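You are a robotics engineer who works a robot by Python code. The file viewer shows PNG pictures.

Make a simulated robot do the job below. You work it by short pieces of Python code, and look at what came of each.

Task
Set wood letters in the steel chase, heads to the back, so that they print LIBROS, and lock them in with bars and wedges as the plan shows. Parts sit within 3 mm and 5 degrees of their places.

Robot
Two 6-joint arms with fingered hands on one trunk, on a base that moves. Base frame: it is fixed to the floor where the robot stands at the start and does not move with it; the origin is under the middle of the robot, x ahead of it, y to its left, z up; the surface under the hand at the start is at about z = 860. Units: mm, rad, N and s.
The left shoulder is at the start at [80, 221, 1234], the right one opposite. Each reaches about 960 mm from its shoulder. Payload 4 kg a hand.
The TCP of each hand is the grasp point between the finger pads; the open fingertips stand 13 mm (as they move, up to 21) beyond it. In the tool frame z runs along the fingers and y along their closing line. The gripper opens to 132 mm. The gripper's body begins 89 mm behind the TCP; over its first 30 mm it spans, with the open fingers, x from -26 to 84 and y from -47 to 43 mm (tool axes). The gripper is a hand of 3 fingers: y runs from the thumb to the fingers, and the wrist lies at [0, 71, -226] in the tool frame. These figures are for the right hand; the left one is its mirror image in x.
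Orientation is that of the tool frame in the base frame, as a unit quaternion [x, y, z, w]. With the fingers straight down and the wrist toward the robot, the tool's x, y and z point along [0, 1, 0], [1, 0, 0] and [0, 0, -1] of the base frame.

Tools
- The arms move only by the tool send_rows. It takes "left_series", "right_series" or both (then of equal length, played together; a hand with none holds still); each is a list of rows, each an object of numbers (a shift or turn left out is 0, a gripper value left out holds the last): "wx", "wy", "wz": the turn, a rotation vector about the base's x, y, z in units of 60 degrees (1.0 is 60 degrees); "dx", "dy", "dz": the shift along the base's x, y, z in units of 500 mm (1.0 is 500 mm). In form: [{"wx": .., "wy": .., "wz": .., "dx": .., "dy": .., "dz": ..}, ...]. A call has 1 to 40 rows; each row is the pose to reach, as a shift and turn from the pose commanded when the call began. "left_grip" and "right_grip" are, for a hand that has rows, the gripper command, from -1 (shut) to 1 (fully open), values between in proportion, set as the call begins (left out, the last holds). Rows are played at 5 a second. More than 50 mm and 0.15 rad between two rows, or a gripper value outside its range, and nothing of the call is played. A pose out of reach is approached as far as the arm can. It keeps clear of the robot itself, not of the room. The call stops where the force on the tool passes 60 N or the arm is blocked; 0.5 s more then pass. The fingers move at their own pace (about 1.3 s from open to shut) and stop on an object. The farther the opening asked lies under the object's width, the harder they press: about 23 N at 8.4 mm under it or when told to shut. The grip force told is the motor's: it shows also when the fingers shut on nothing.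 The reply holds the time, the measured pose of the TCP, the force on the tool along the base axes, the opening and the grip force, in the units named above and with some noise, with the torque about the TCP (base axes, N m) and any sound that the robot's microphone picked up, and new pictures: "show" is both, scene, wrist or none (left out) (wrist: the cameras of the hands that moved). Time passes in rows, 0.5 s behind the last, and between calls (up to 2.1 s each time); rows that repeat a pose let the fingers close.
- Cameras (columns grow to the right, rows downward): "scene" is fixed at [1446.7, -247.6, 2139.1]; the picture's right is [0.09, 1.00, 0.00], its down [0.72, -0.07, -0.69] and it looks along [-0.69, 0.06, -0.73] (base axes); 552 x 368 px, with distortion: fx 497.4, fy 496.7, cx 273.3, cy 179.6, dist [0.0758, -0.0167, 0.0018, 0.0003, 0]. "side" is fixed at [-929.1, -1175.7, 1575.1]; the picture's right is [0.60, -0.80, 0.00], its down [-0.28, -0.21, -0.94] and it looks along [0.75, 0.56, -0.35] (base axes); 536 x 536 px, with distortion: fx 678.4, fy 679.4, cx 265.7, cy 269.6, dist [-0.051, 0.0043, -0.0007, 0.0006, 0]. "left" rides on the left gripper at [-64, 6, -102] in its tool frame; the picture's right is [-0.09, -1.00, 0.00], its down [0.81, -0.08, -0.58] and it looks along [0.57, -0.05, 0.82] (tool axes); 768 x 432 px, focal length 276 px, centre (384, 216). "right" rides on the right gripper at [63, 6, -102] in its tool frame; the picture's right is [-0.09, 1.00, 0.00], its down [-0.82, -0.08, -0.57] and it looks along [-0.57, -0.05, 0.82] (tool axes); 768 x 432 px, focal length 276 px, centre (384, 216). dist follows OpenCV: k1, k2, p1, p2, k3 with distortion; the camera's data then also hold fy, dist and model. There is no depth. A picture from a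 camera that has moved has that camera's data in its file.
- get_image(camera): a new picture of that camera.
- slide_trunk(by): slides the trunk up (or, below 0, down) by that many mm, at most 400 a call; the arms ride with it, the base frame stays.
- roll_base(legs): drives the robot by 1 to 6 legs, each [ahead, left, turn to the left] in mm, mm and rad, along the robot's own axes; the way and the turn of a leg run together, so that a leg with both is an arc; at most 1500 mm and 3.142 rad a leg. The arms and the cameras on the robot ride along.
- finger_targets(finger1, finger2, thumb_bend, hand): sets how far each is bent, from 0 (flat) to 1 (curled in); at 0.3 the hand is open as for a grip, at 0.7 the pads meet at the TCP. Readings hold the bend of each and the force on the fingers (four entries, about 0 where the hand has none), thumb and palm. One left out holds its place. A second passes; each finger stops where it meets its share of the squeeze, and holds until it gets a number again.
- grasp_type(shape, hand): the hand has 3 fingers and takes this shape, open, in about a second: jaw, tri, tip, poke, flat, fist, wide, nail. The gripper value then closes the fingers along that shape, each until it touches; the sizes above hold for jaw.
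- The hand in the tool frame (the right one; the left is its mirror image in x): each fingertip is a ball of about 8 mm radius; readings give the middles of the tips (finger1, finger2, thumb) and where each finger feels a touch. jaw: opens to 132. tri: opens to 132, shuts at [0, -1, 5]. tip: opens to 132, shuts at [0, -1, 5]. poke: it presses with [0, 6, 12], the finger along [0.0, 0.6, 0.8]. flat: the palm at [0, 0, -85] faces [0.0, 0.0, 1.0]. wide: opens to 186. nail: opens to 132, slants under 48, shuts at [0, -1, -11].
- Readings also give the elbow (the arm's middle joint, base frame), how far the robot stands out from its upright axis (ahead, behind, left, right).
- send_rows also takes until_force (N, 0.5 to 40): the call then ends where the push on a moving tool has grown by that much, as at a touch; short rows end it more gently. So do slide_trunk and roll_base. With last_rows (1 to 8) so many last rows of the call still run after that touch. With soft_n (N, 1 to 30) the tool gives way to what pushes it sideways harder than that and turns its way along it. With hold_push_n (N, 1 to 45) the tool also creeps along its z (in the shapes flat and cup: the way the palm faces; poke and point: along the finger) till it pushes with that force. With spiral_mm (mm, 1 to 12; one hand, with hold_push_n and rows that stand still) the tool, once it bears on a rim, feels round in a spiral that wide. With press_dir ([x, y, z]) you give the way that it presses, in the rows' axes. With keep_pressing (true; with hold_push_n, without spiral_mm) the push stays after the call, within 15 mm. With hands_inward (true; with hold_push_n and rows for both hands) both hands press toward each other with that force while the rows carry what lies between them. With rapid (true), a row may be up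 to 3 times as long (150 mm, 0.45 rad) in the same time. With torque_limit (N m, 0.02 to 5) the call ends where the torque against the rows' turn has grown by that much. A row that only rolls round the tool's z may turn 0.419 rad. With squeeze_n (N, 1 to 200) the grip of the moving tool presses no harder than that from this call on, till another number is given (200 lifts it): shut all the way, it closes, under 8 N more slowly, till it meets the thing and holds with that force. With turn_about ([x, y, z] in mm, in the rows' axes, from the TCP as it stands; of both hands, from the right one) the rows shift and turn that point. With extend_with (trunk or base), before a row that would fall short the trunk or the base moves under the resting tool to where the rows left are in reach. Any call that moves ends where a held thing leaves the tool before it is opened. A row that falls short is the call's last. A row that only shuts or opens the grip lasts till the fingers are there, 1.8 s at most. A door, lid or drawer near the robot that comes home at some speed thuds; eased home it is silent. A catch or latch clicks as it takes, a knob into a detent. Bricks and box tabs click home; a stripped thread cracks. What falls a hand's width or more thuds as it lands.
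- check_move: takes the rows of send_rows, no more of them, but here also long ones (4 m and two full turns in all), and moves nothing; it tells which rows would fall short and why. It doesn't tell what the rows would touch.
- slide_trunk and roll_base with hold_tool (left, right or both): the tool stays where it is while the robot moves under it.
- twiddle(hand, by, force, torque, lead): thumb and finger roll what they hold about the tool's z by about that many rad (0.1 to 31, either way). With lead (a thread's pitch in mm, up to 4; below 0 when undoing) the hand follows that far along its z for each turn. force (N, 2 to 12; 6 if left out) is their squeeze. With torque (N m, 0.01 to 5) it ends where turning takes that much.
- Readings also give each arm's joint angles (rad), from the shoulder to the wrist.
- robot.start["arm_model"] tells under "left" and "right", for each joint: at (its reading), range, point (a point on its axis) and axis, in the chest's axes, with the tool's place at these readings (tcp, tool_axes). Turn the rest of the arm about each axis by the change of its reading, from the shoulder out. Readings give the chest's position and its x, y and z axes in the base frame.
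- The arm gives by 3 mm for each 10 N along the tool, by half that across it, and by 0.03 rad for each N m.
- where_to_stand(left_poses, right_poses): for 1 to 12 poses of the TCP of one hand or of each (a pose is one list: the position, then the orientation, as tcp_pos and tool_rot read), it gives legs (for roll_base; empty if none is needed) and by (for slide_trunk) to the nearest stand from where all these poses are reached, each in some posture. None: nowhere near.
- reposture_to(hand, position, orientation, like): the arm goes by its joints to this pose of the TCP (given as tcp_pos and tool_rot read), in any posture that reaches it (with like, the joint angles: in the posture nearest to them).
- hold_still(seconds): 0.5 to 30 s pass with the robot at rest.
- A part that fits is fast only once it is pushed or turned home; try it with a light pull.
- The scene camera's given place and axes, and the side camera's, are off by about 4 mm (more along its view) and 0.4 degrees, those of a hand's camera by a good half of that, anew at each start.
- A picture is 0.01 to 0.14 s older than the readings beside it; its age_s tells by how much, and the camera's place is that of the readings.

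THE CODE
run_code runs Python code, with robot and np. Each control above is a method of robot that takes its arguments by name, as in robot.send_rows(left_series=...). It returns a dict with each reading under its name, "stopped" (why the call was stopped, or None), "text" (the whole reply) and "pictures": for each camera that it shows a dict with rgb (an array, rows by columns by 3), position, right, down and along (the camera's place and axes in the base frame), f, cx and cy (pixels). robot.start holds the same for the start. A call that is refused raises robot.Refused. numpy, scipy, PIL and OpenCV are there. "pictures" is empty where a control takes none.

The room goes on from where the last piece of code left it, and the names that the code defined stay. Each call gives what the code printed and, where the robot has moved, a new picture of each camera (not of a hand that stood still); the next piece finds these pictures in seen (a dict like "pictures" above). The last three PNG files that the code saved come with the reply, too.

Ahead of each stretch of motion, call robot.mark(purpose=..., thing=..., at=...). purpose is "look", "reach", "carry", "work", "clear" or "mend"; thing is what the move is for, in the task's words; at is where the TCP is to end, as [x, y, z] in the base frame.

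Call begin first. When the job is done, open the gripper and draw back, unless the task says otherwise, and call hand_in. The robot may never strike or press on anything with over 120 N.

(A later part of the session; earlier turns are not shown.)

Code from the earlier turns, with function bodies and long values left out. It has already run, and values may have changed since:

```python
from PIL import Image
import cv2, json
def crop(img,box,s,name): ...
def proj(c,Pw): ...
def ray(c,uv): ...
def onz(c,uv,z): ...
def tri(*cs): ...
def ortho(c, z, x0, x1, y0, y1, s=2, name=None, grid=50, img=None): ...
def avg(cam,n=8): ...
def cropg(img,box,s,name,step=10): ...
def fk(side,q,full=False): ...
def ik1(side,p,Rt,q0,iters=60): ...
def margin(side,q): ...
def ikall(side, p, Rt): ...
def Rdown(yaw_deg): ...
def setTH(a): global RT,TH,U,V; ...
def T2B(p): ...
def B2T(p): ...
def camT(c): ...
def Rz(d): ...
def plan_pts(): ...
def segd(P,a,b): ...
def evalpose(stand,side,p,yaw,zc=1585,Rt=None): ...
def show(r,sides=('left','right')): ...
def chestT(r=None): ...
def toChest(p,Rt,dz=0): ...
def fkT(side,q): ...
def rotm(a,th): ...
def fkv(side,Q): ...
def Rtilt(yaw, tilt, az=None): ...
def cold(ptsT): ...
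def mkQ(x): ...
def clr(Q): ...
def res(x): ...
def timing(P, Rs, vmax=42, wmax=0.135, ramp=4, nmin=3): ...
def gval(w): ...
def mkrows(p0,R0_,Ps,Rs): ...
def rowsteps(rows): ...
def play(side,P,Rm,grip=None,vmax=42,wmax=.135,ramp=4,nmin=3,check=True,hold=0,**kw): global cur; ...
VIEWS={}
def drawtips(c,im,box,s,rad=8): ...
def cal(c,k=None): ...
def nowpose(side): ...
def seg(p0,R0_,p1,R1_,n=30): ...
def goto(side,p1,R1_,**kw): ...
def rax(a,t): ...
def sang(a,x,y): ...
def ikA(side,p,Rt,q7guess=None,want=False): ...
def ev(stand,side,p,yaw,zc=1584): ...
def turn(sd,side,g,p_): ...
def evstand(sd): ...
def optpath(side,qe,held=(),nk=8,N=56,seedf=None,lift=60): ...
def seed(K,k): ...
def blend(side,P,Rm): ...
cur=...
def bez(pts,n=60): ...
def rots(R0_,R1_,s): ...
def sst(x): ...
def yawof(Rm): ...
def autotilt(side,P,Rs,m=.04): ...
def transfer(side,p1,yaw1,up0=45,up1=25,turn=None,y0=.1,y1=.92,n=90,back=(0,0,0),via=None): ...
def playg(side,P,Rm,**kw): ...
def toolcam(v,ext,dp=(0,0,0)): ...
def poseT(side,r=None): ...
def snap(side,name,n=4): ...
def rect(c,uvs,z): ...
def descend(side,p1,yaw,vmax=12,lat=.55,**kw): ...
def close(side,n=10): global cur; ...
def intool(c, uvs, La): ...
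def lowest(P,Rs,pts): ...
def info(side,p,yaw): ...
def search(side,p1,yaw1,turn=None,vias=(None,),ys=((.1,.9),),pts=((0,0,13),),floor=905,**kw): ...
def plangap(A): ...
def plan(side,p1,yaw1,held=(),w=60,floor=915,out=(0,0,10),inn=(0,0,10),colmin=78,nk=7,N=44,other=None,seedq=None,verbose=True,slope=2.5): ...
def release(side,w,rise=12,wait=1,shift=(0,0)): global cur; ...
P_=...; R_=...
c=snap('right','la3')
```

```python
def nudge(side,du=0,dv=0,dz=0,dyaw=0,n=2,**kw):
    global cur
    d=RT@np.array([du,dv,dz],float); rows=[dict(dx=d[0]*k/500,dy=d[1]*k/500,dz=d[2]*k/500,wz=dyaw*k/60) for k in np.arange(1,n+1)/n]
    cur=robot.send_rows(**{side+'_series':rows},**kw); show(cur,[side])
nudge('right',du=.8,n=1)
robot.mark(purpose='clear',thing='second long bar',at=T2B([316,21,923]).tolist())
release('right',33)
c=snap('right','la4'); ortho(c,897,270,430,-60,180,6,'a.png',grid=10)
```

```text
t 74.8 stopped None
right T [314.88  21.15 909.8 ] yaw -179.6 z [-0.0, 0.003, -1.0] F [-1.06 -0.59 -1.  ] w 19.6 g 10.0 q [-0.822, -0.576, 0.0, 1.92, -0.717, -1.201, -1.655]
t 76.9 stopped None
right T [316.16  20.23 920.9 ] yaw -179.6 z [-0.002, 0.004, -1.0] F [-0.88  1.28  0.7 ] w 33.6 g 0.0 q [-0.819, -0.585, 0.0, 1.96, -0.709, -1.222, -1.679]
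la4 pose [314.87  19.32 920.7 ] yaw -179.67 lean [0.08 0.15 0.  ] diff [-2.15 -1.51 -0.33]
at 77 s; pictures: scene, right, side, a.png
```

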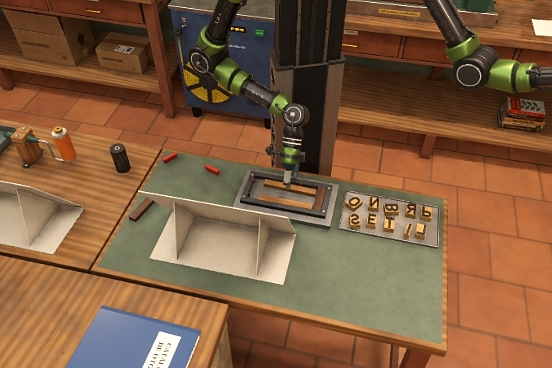

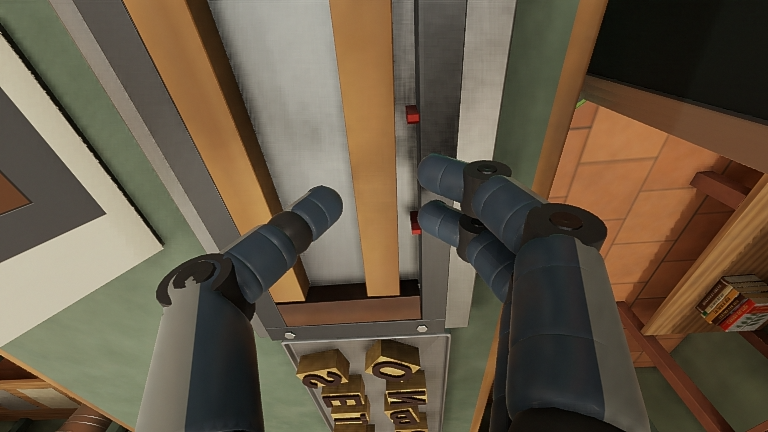

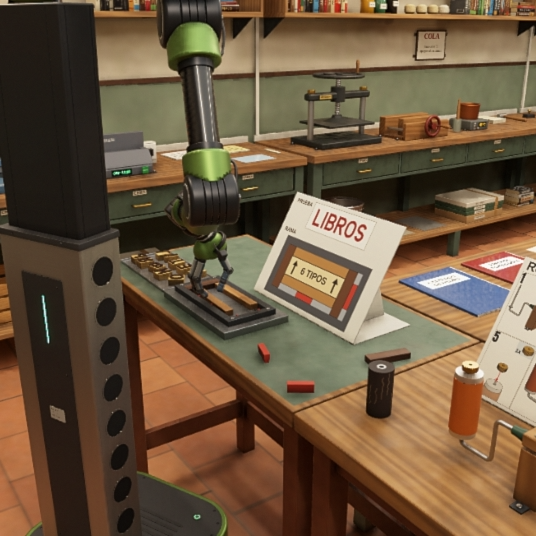

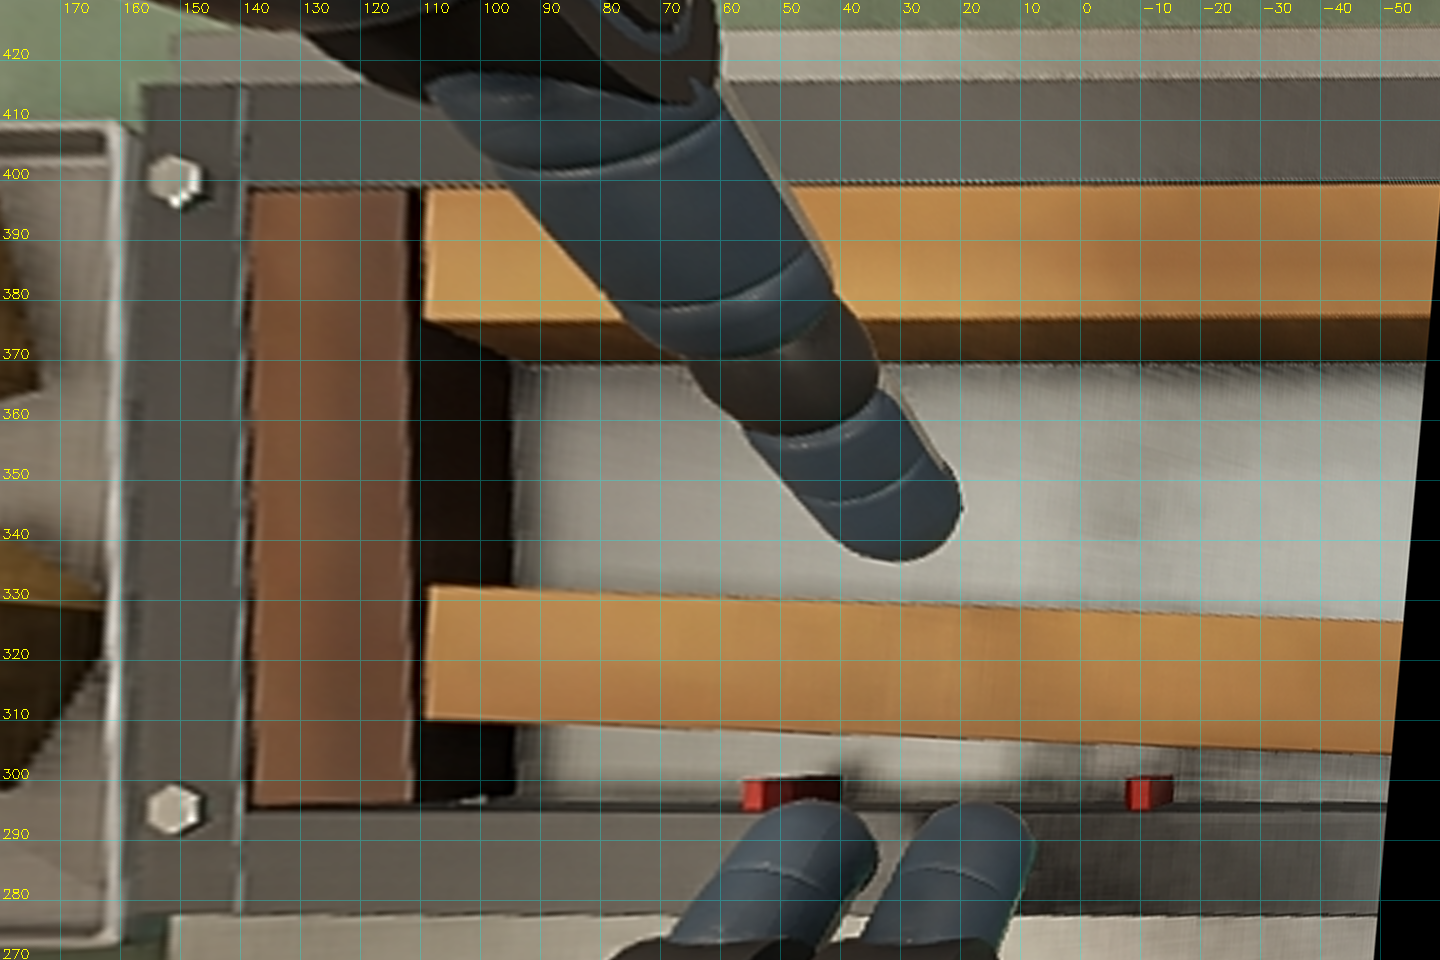

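```python
def bright(v,g=1.6): 
    d=dict(v); d['rgb']=np.clip(255*(v['rgb']/255.)**(1/g),0,255).astype(np.uint8); return d
ortho(bright(cal(VIEWS['lb6'])),885,270,450,200,520,4.5,'a.png',grid=20)
A=ortho(bright(cal(VIEWS['la2'])),885,280,450,190,350,4.5,None,grid=20);B=ortho(bright(cal(VIEWS['lb7'])),885,280,450,190,350,4.5,None,grid=20)
Image.fromarray(np.concatenate([A,B],1)).save('b.png')
cropg(bright(VIEWS['lb7'])['rgb'],(350,325,500,432),9,'c.png',step=20)
```

```text
at 77 s; pictures: a.png, b.png, c.png
```

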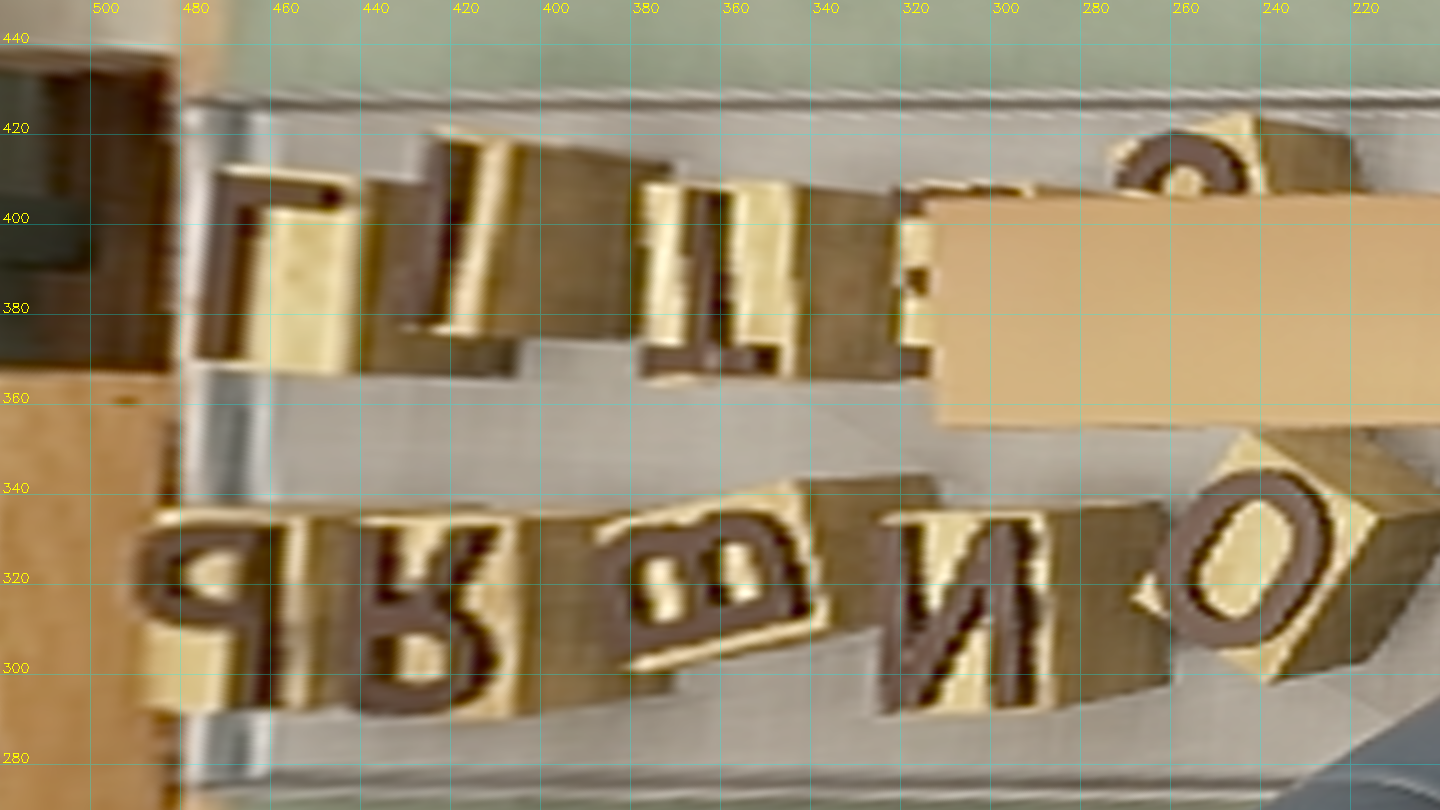

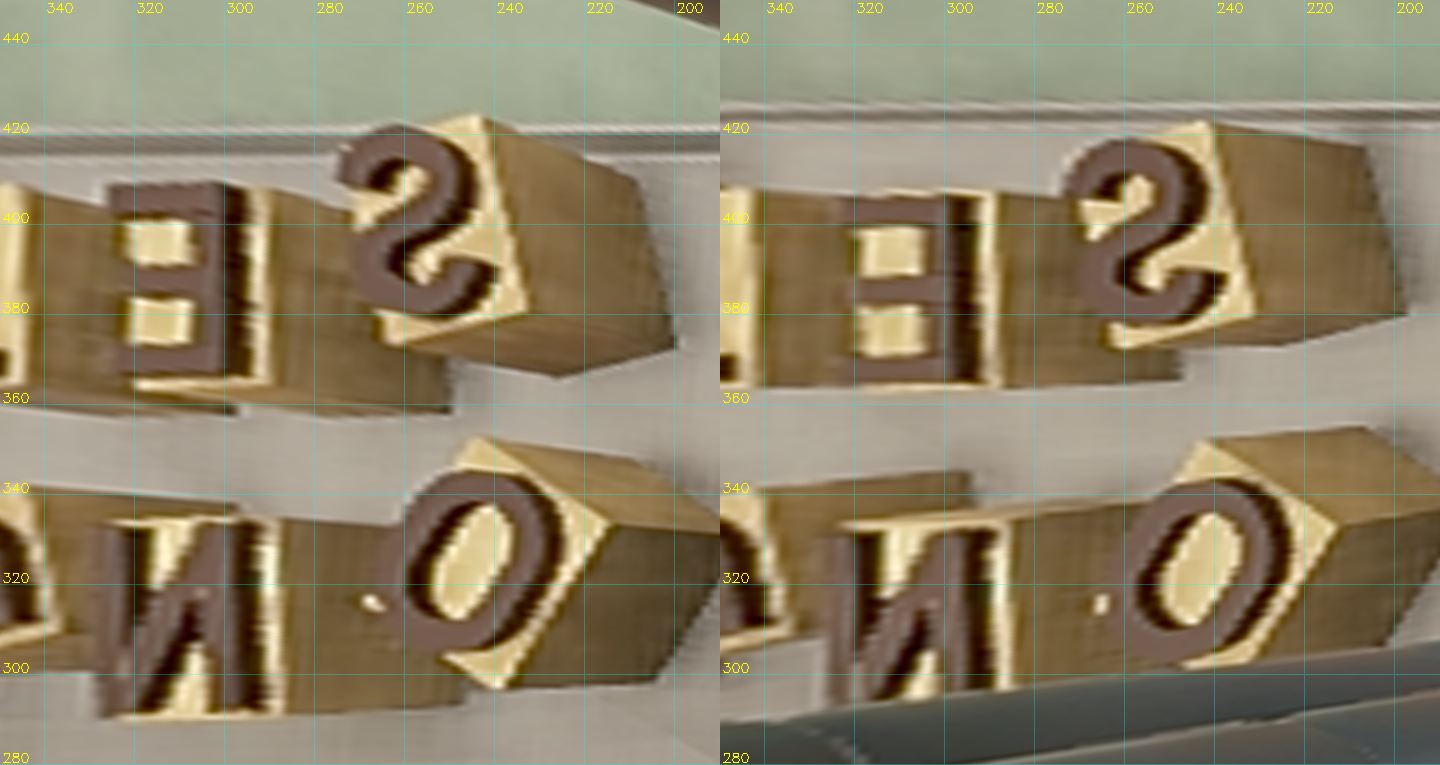

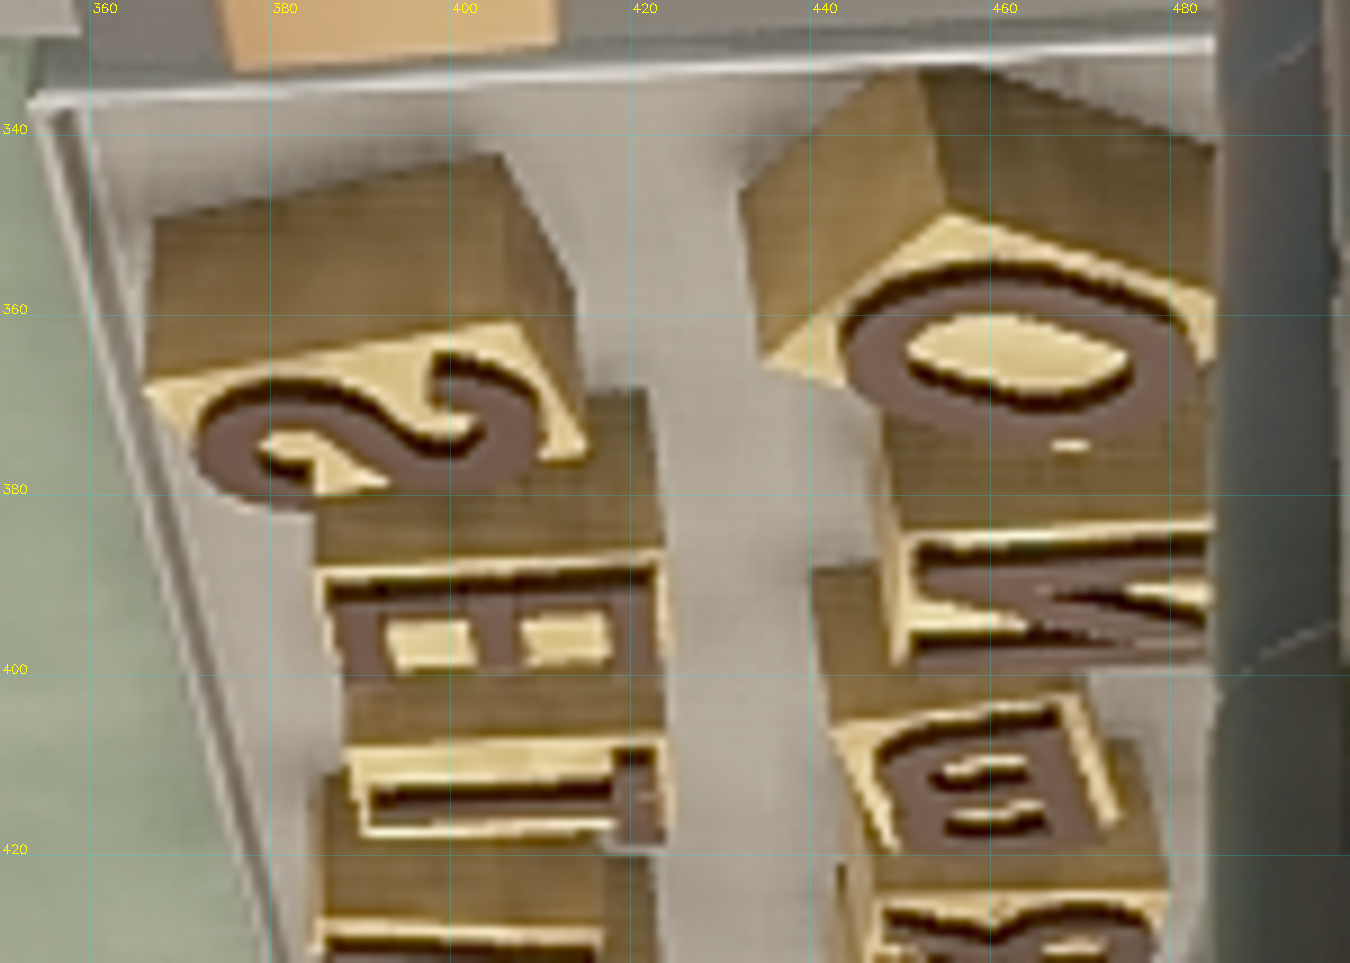

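```python
info('right',(400,254,885),192); info('right',(400,254,915),192); info('right',(400,254,885),12)
robot.mark(purpose='reach',thing='letter S',at=T2B([400,254,885]).tolist())
P_,R_=plan('right',(400,254,918),192,w=56,out=(0,0,3),inn=(0,0,5),floor=912,slope=1)
if play('right',P_,R_,grip=gval(56)):
    c=snap('right','S0',6); ortho(bright(c,1.3),884,290,450,200,400,7,'a.png',grid=10); cropg(bright(c,1.3)['rgb'],(290,120,470,250),8,'b.png')
```

```text
right (400, 254, 885) 192 True [-0.77  0.07  1.31 -0.67 -1.07 -1.89] m 0.94 col 189
right (400, 254, 915) 192 True [-0.77  0.04  1.43 -0.64 -1.14 -1.95] m 0.86 col 186
right (400, 254, 885) 12 True [-0.52  0.35  0.92  0.47 -1.8   0.74] m 0.21 col 279
rows 10 len 260 rot 12 margins [1.06 0.57 0.6  2.16 0.75 1.03] col 168 plan 120 under floor 1.1 lean 0 top 935
[[315.0, 19.0, 921.0], [324.0, 47.0, 929.0], [336.0, 78.0, 932.0], [347.0, 109.0, 931.0], [358.0, 139.0, 932.0], [368.0, 168.0, 932.0], [380.0, 199.0, 935.0], [391.0, 229.0, 932.0], [400.0, 254.0, 918.0]]
10 rows t 79.3 stopped None
right T [399.43 255.29 919.3 ] yaw -168.2 z [0.008, 0.002, -1.0] F [-0.03 -0.22  0.6 ] w 55.5 g 0.1 q [-0.778, 0.033, 0.0, 1.456, -0.646, -1.157, -1.953]
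S0 pose [399.42 255.7  919.49] yaw -168.12 lean [ 0.07 -0.31  0.  ] diff [-0.01  0.68  0.31]
at 79 s; pictures: scene, right, side, a.png, b.png
```

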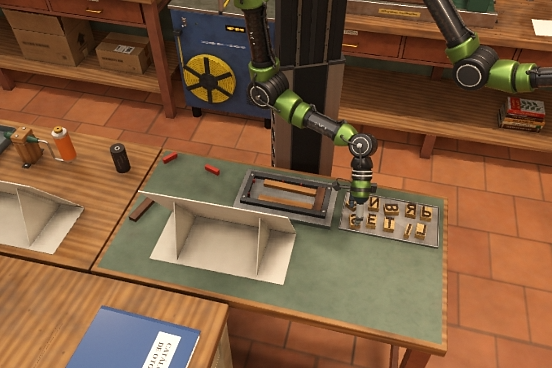

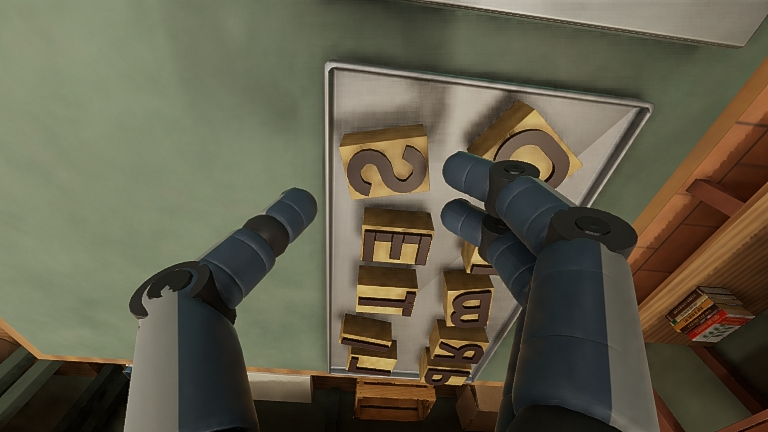

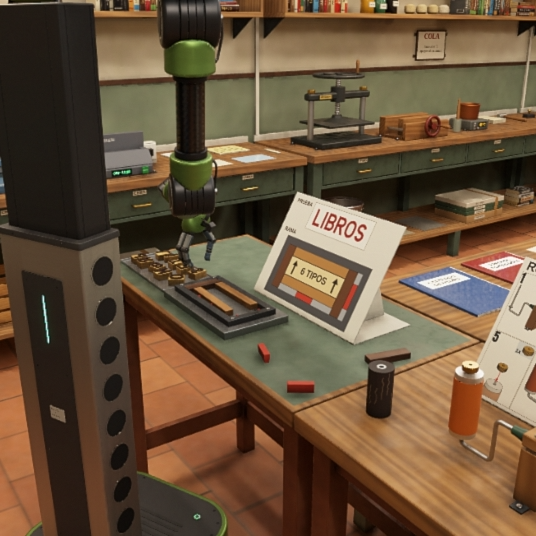

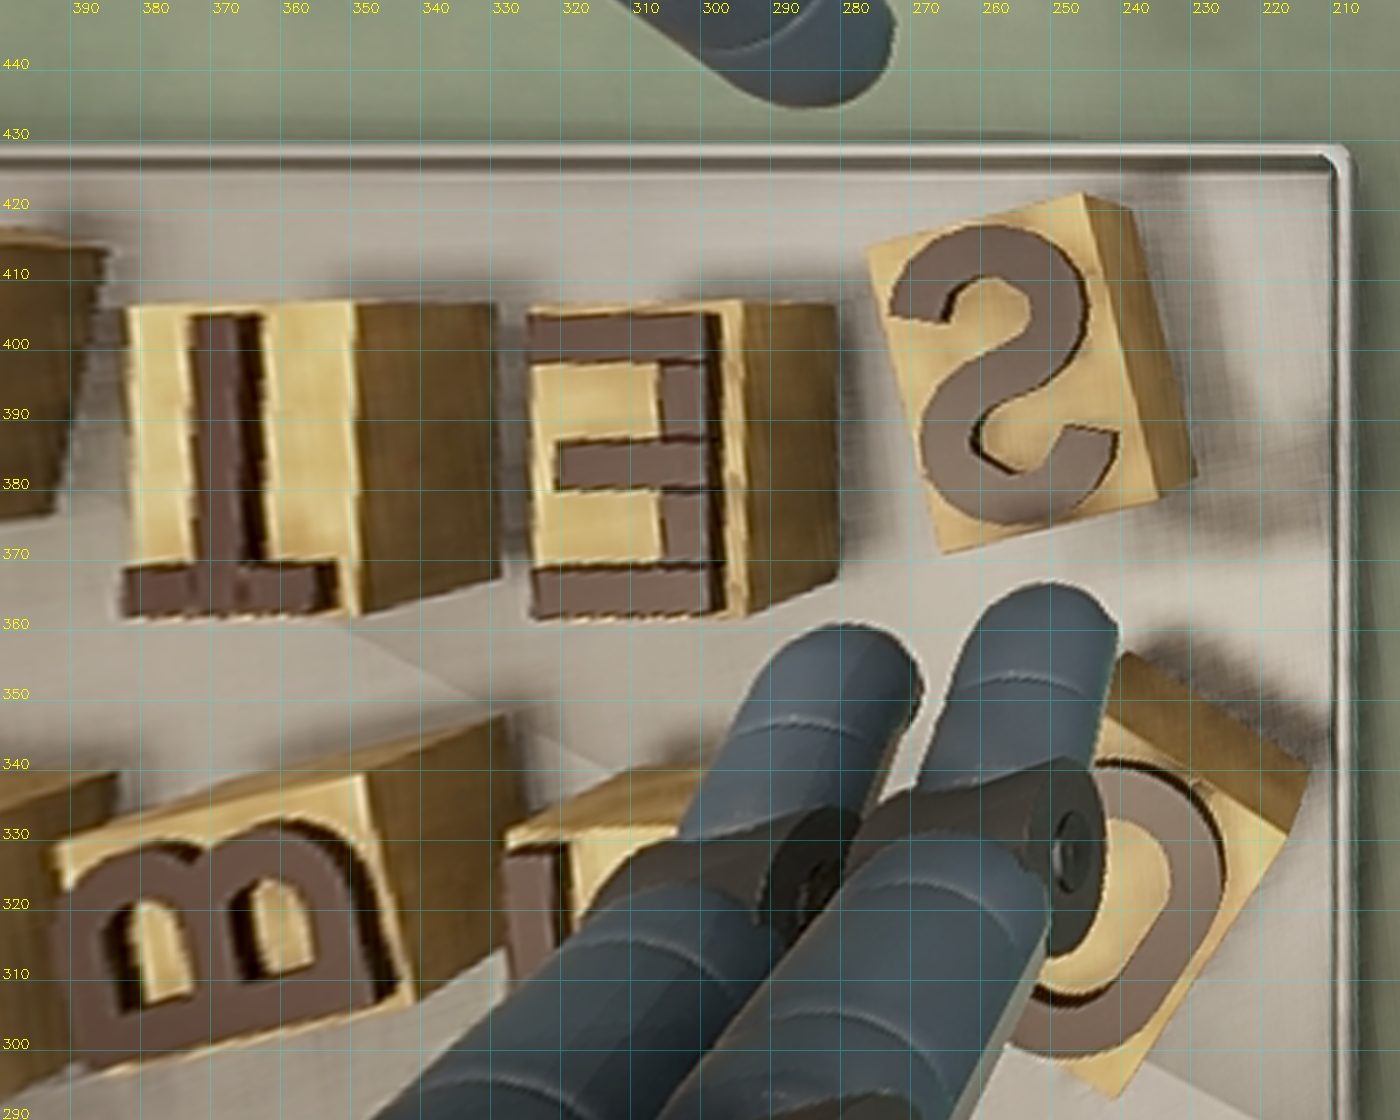

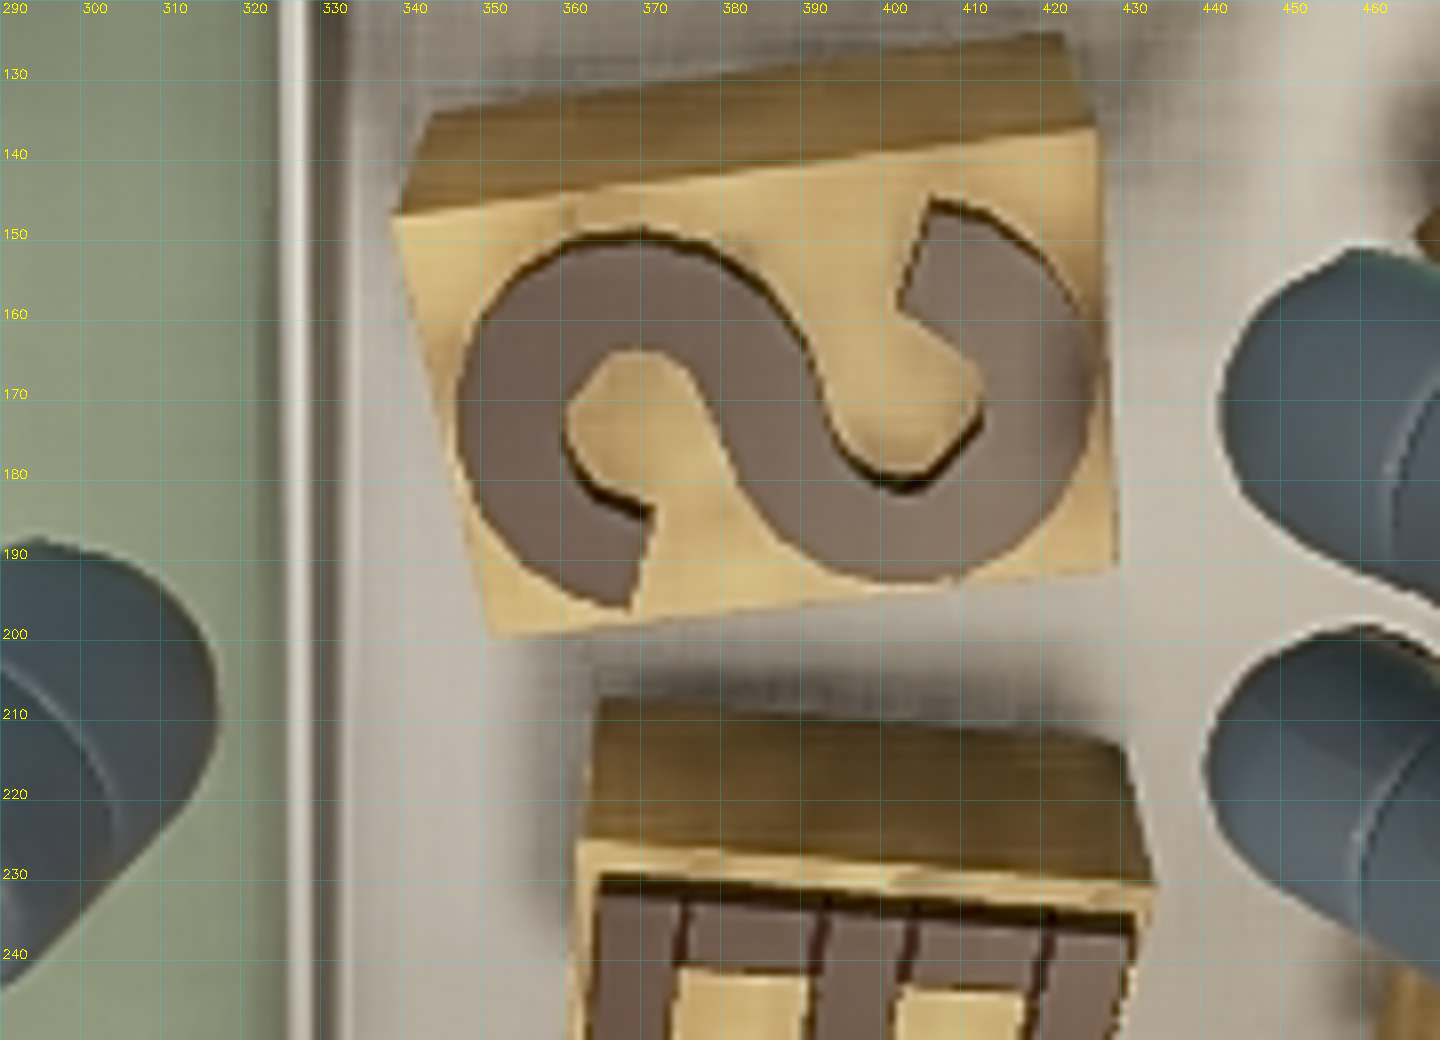

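```python
v7=cal(VIEWS['lb7'])
print(tri((c,(339,147)),(v7,(366,368.3))),tri((c,(427,136)),(v7,(407.5,360.7))),tri((c,(430,190.5)),(v7,(415.3,375.5))))
print('foot',tri((c,(344,134)),(v7,(367,349.3))),tri((c,(422.7,124)),(v7,(405.7,342))))
Sq=[(339,147),(427,136),(430,190.5),(352,199.5)]
for z in (882,884,886):
    rect(c,Sq,z); q_=[onz(c,uv,z) for uv in Sq[:2]]
    Lt=np.linalg.norm(q_[0]-q_[1]); Lb=np.linalg.norm(onz(c,(344,134),z)-onz(c,(422.7,124),z)); print('  height',(Lt/Lb-1)*(c['position'][2]-z))
m,a=rect(c,Sq,883.5)
def rotcam(c,m,a):
    Q=Rz(-a); d=dict(c); d['position']=Q@(c['position']-np.r_[m,0])
    for k in ('right','down','along'): d[k]=Q@c[k]
    return d
A=ortho(rotcam(c,m,a+180),886.5,-26,26,-20,20,16,None,grid=0); G=cv2.cvtColor(A,cv2.COLOR_RGB2GRAY).astype(float)
Mk=((A[...,0].astype(int)-A[...,2])<55)&(G<135); ys,xs=np.nonzero(Mk[40:-40,70:-70]); print('glyph box',(ys.min()+40)/16-26,(ys.max()+40)/16-26,(xs.min()+70)/16-20,(xs.max()+70)/16-20,'centroid',(ys.mean()+40)/16-26,(xs.mean()+70)/16-20)
cy,cx=(ys.min()+ys.max())/2+40,(xs.min()+xs.max())/2+70
B=cv2.warpAffine(A,np.float32([[-1,0,2*cx],[0,-1,2*cy]]),(A.shape[1],A.shape[0]))
Image.fromarray(np.concatenate([A,B,np.dstack([G,cv2.cvtColor(B,cv2.COLOR_RGB2GRAY),G]).astype(np.uint8)],1)).resize((1440,624)).save('a.png')
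```

```text
(array([422.95, 245.45, 883.61]), [array([-0.9, -0.2]), array([ 0.4, -0. ])]) (array([379.09, 234.57, 883.38]), [array([-0.9, -0.3]), array([0.5, 0.1])]) (array([371.63, 264.72, 884.27]), [array([-1.5, -0.5]), array([0.8, 0.3])])
foot (array([422.95, 245.6 , 863.05]), [array([-0.8, -0.2]), array([ 0.4, -0. ])]) (array([379.36, 234.55, 863.4 ]), [array([-1.3, -0.4]), array([0.7, 0.2])])
mid [396.42 256.25] a 45.7 @-165.9 b 32.3 @104.7
  height 20.56757496594015
mid [396.54 255.3 ] a 45.1 @-165.9 b 31.8 @104.7
  height 20.270558422874448
mid [396.66 254.34] a 44.4 @-165.9 b 31.4 @104.7
  height 19.973541879808717
mid [396.51 255.54] a 45.2 @-165.9 b 32.0 @104.7
glyph box -21.3125 23.4375 -15.625 15.5625 centroid 0.4348470278239063 -0.019220015589521466
at 79 s; pictures: a.png
```

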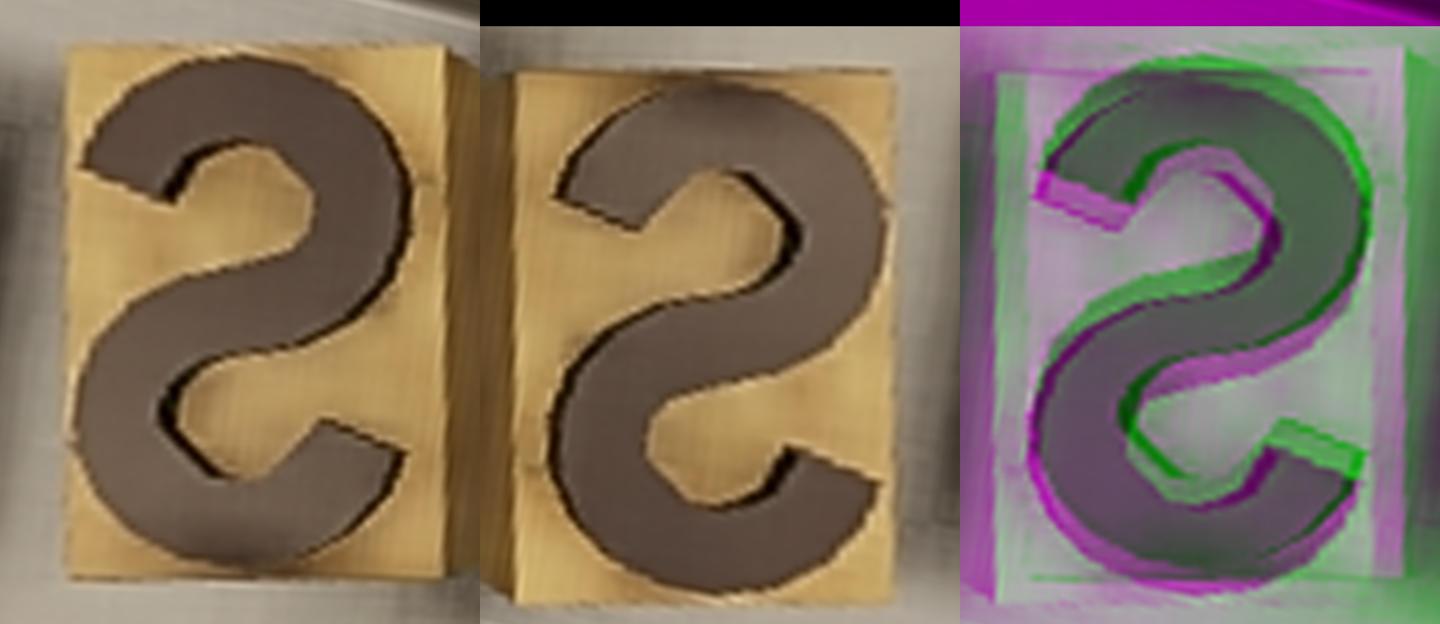

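```python
if descend('right',(396.5+1*np.cos(np.radians(194.3)),255.5+1*np.sin(np.radians(194.3)),884.2),194.3,lat=.5):
    close('right',9); c=snap('right','S1'); cropg(bright(c,1.3)['rgb'],(290,130,490,270),7,'b.png')
    robot.mark(purpose='carry',thing='letter S into the chase',at=T2B([354,99,911]).tolist())
    P_,R_=plan('right',(353,20,929),180,w=45,held=[(16,23,20),(-16,23,20),(16,-23,20),(-16,-23,20)],out=(0,0,26),inn=(0,0,4),floor=908,slope=1)
    play('right',P_,R_,check='only')
```

```text
5 rows t 80.6 stopped None
right T [396.8  252.86 883.9 ] yaw -165.5 z [-0.004, -0.003, -1.0] F [-0.32  0.31  0.2 ] w 55.5 g 0.0 q [-0.78, 0.049, 0.0, 1.333, -0.658, -1.052, -1.925]
t 82.3 stopped None
right T [396.82 253.08 884.1 ] yaw -165.5 z [-0.004, -0.003, -1.0] F [0.06 0.13 0.6 ] w 41.7 g 9.1 q [-0.78, 0.049, 0.0, 1.333, -0.658, -1.052, -1.925]
[3.7, 3.7, 0.1, 0.1, 8.1, 0.0] [[12.2, 17.9, 4.8], [-11.1, 17.1, 5.2], [0.1, -28.9, 4.5]] [[12.2, 22.8, 4.6], [-12.4, 23.1, 5.5], [-0.7, -34.4, 3.9]]
S1 pose [396.07 254.44 884.39] yaw -165.53 lean [-0.2   0.26  0.  ] diff [-1.25  2.26  0.49]
rows 10 len 277 rot 15 margins [1.09 0.6  0.59 2.2  0.8  1.  ] col 166 plan 103 under floor 0.7 lean 0 top 935
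[[396.0, 254.0, 884.0], [396.0, 251.0, 914.0], [392.0, 227.0, 933.0], [387.0, 194.0, 934.0], [380.0, 158.0, 933.0], [374.0, 124.0, 933.0], [367.0, 88.0, 932.0], [361.0, 54.0, 932.0], [353.0, 20.0, 929.0]]
ok 10 (np.float64(41.38247367658069), np.float64(0.04159489694492985))
at 82 s; pictures: scene, right, side, b.png
```

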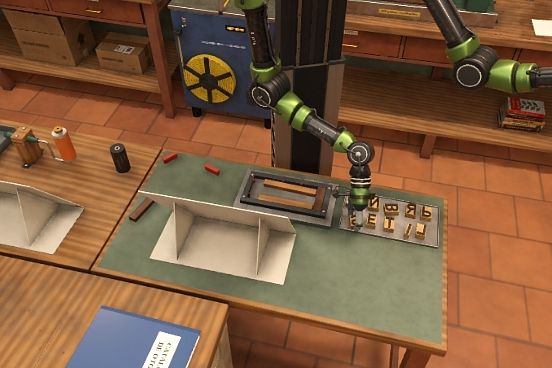

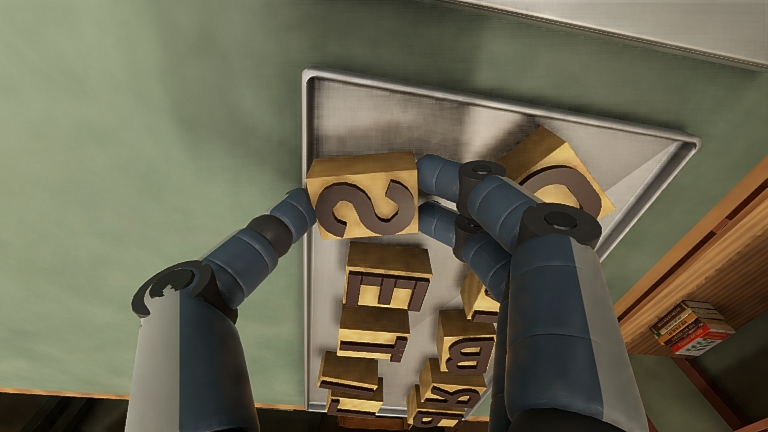

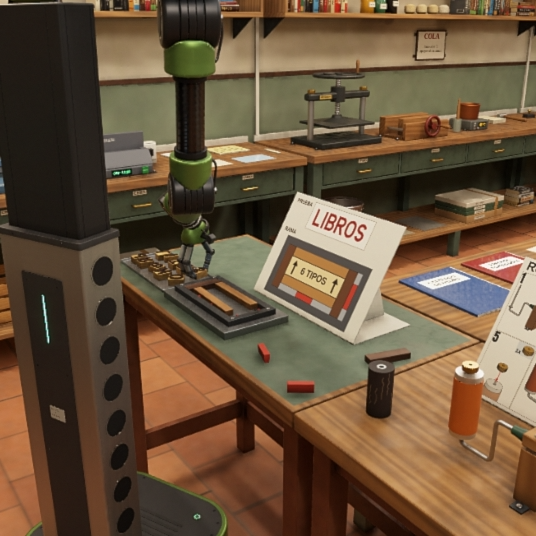

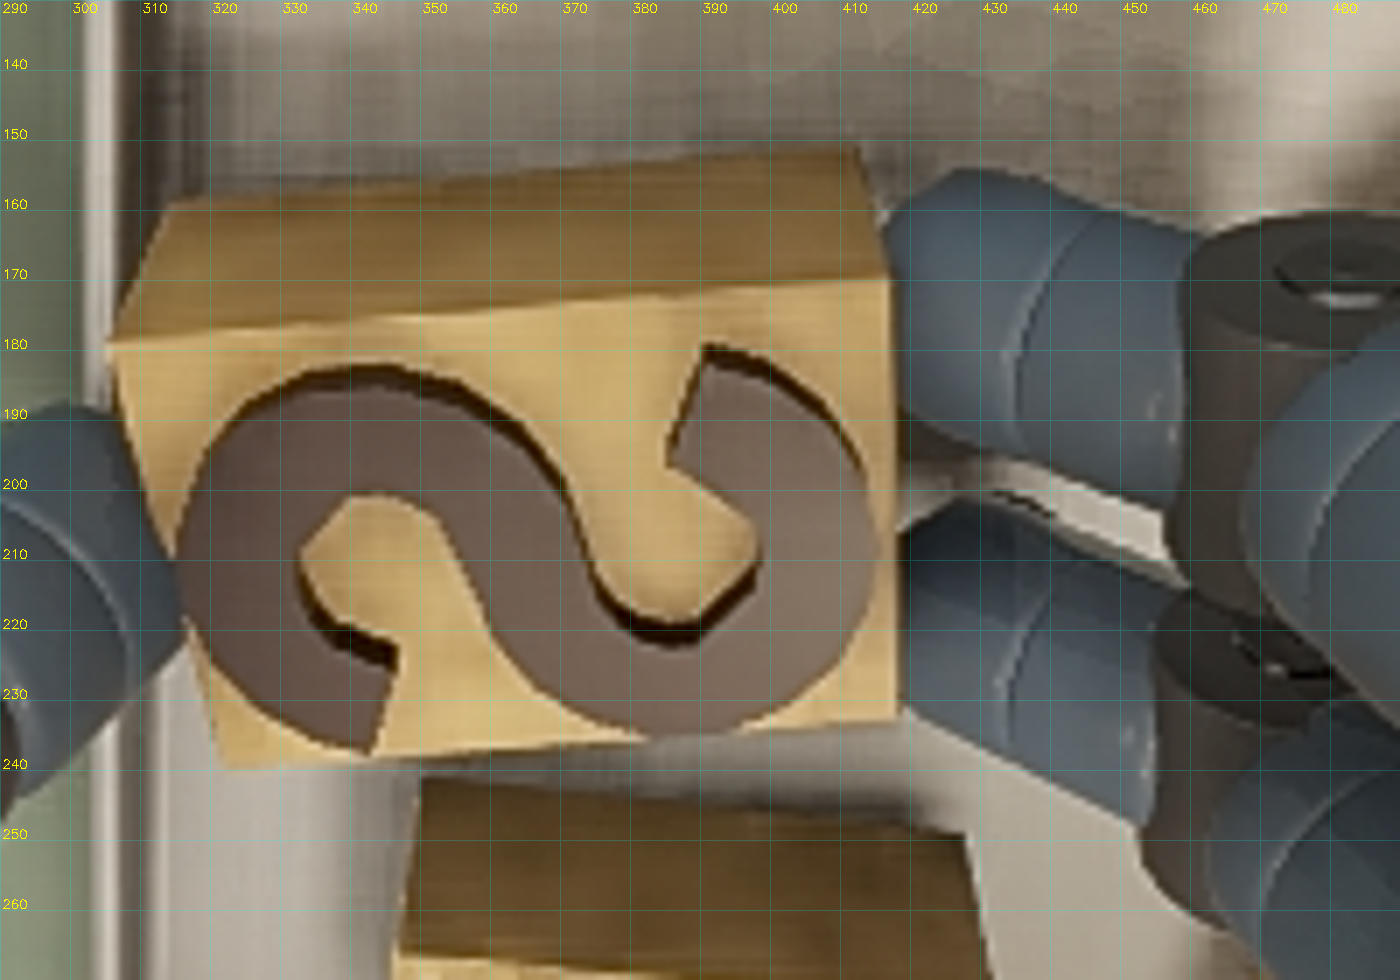

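```python
tS=intool(c,[(305.3,179),(417.5,169.5),(418.5,232.5),(322.2,239.5)],45.2)
P_,R_=plan('right',(348,32,929),180,w=45,held=[(16,23,20),(-16,23,20),(16,-23,20),(-16,-23,20)],out=(0,0,26),inn=(0,0,4),floor=910,slope=1)
if play('right',P_,R_,vmax=36):
    print(cur.get('right_touch'))
    c=snap('right','S2'); ortho(c,897,280,420,-30,150,7,'a.png',grid=10); cropg(bright(c,1.3)['rgb'],(290,130,490,270),7,'b.png')
```

```text
top z 885.4 mid in tool [ 0.44 -6.26 -1.07] a [-0.18 45.2   0.24] b [-31.87  -0.27  -0.08]
rows 10 len 267 rot 15 margins [1.09 0.62 0.6  2.19 0.79 1.  ] col 167 plan 108 under floor 0.7 lean 0 top 938
[[396.0, 254.0, 884.0], [396.0, 251.0, 914.0], [390.0, 225.0, 935.0], [384.0, 194.0, 937.0], [377.0, 161.0, 935.0], [371.0, 129.0, 934.0], [363.0, 96.0, 933.0], [356.0, 64.0, 933.0], [348.0, 32.0, 929.0]]
11 rows t 84.9 stopped None
right T [350.    30.14 929.2 ] yaw 179.8 z [0.007, -0.0, -1.0] F [ 0.17 -0.47 -0.3 ] w 41.1 g 9.0 q [-0.661, -0.532, 0.0, 1.957, -0.686, -1.164, -1.831]
[[11.9, 17.5, 5.1], [-10.2, 15.6, 4.8], [-0.4, -28.3, 3.7]]
S2 pose [349.82  30.01 929.16] yaw 179.86 lean [-0.07 -0.42  0.  ] diff [-0.3  -0.22 -0.06]
at 85 s; pictures: scene, right, side, a.png, b.png
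```

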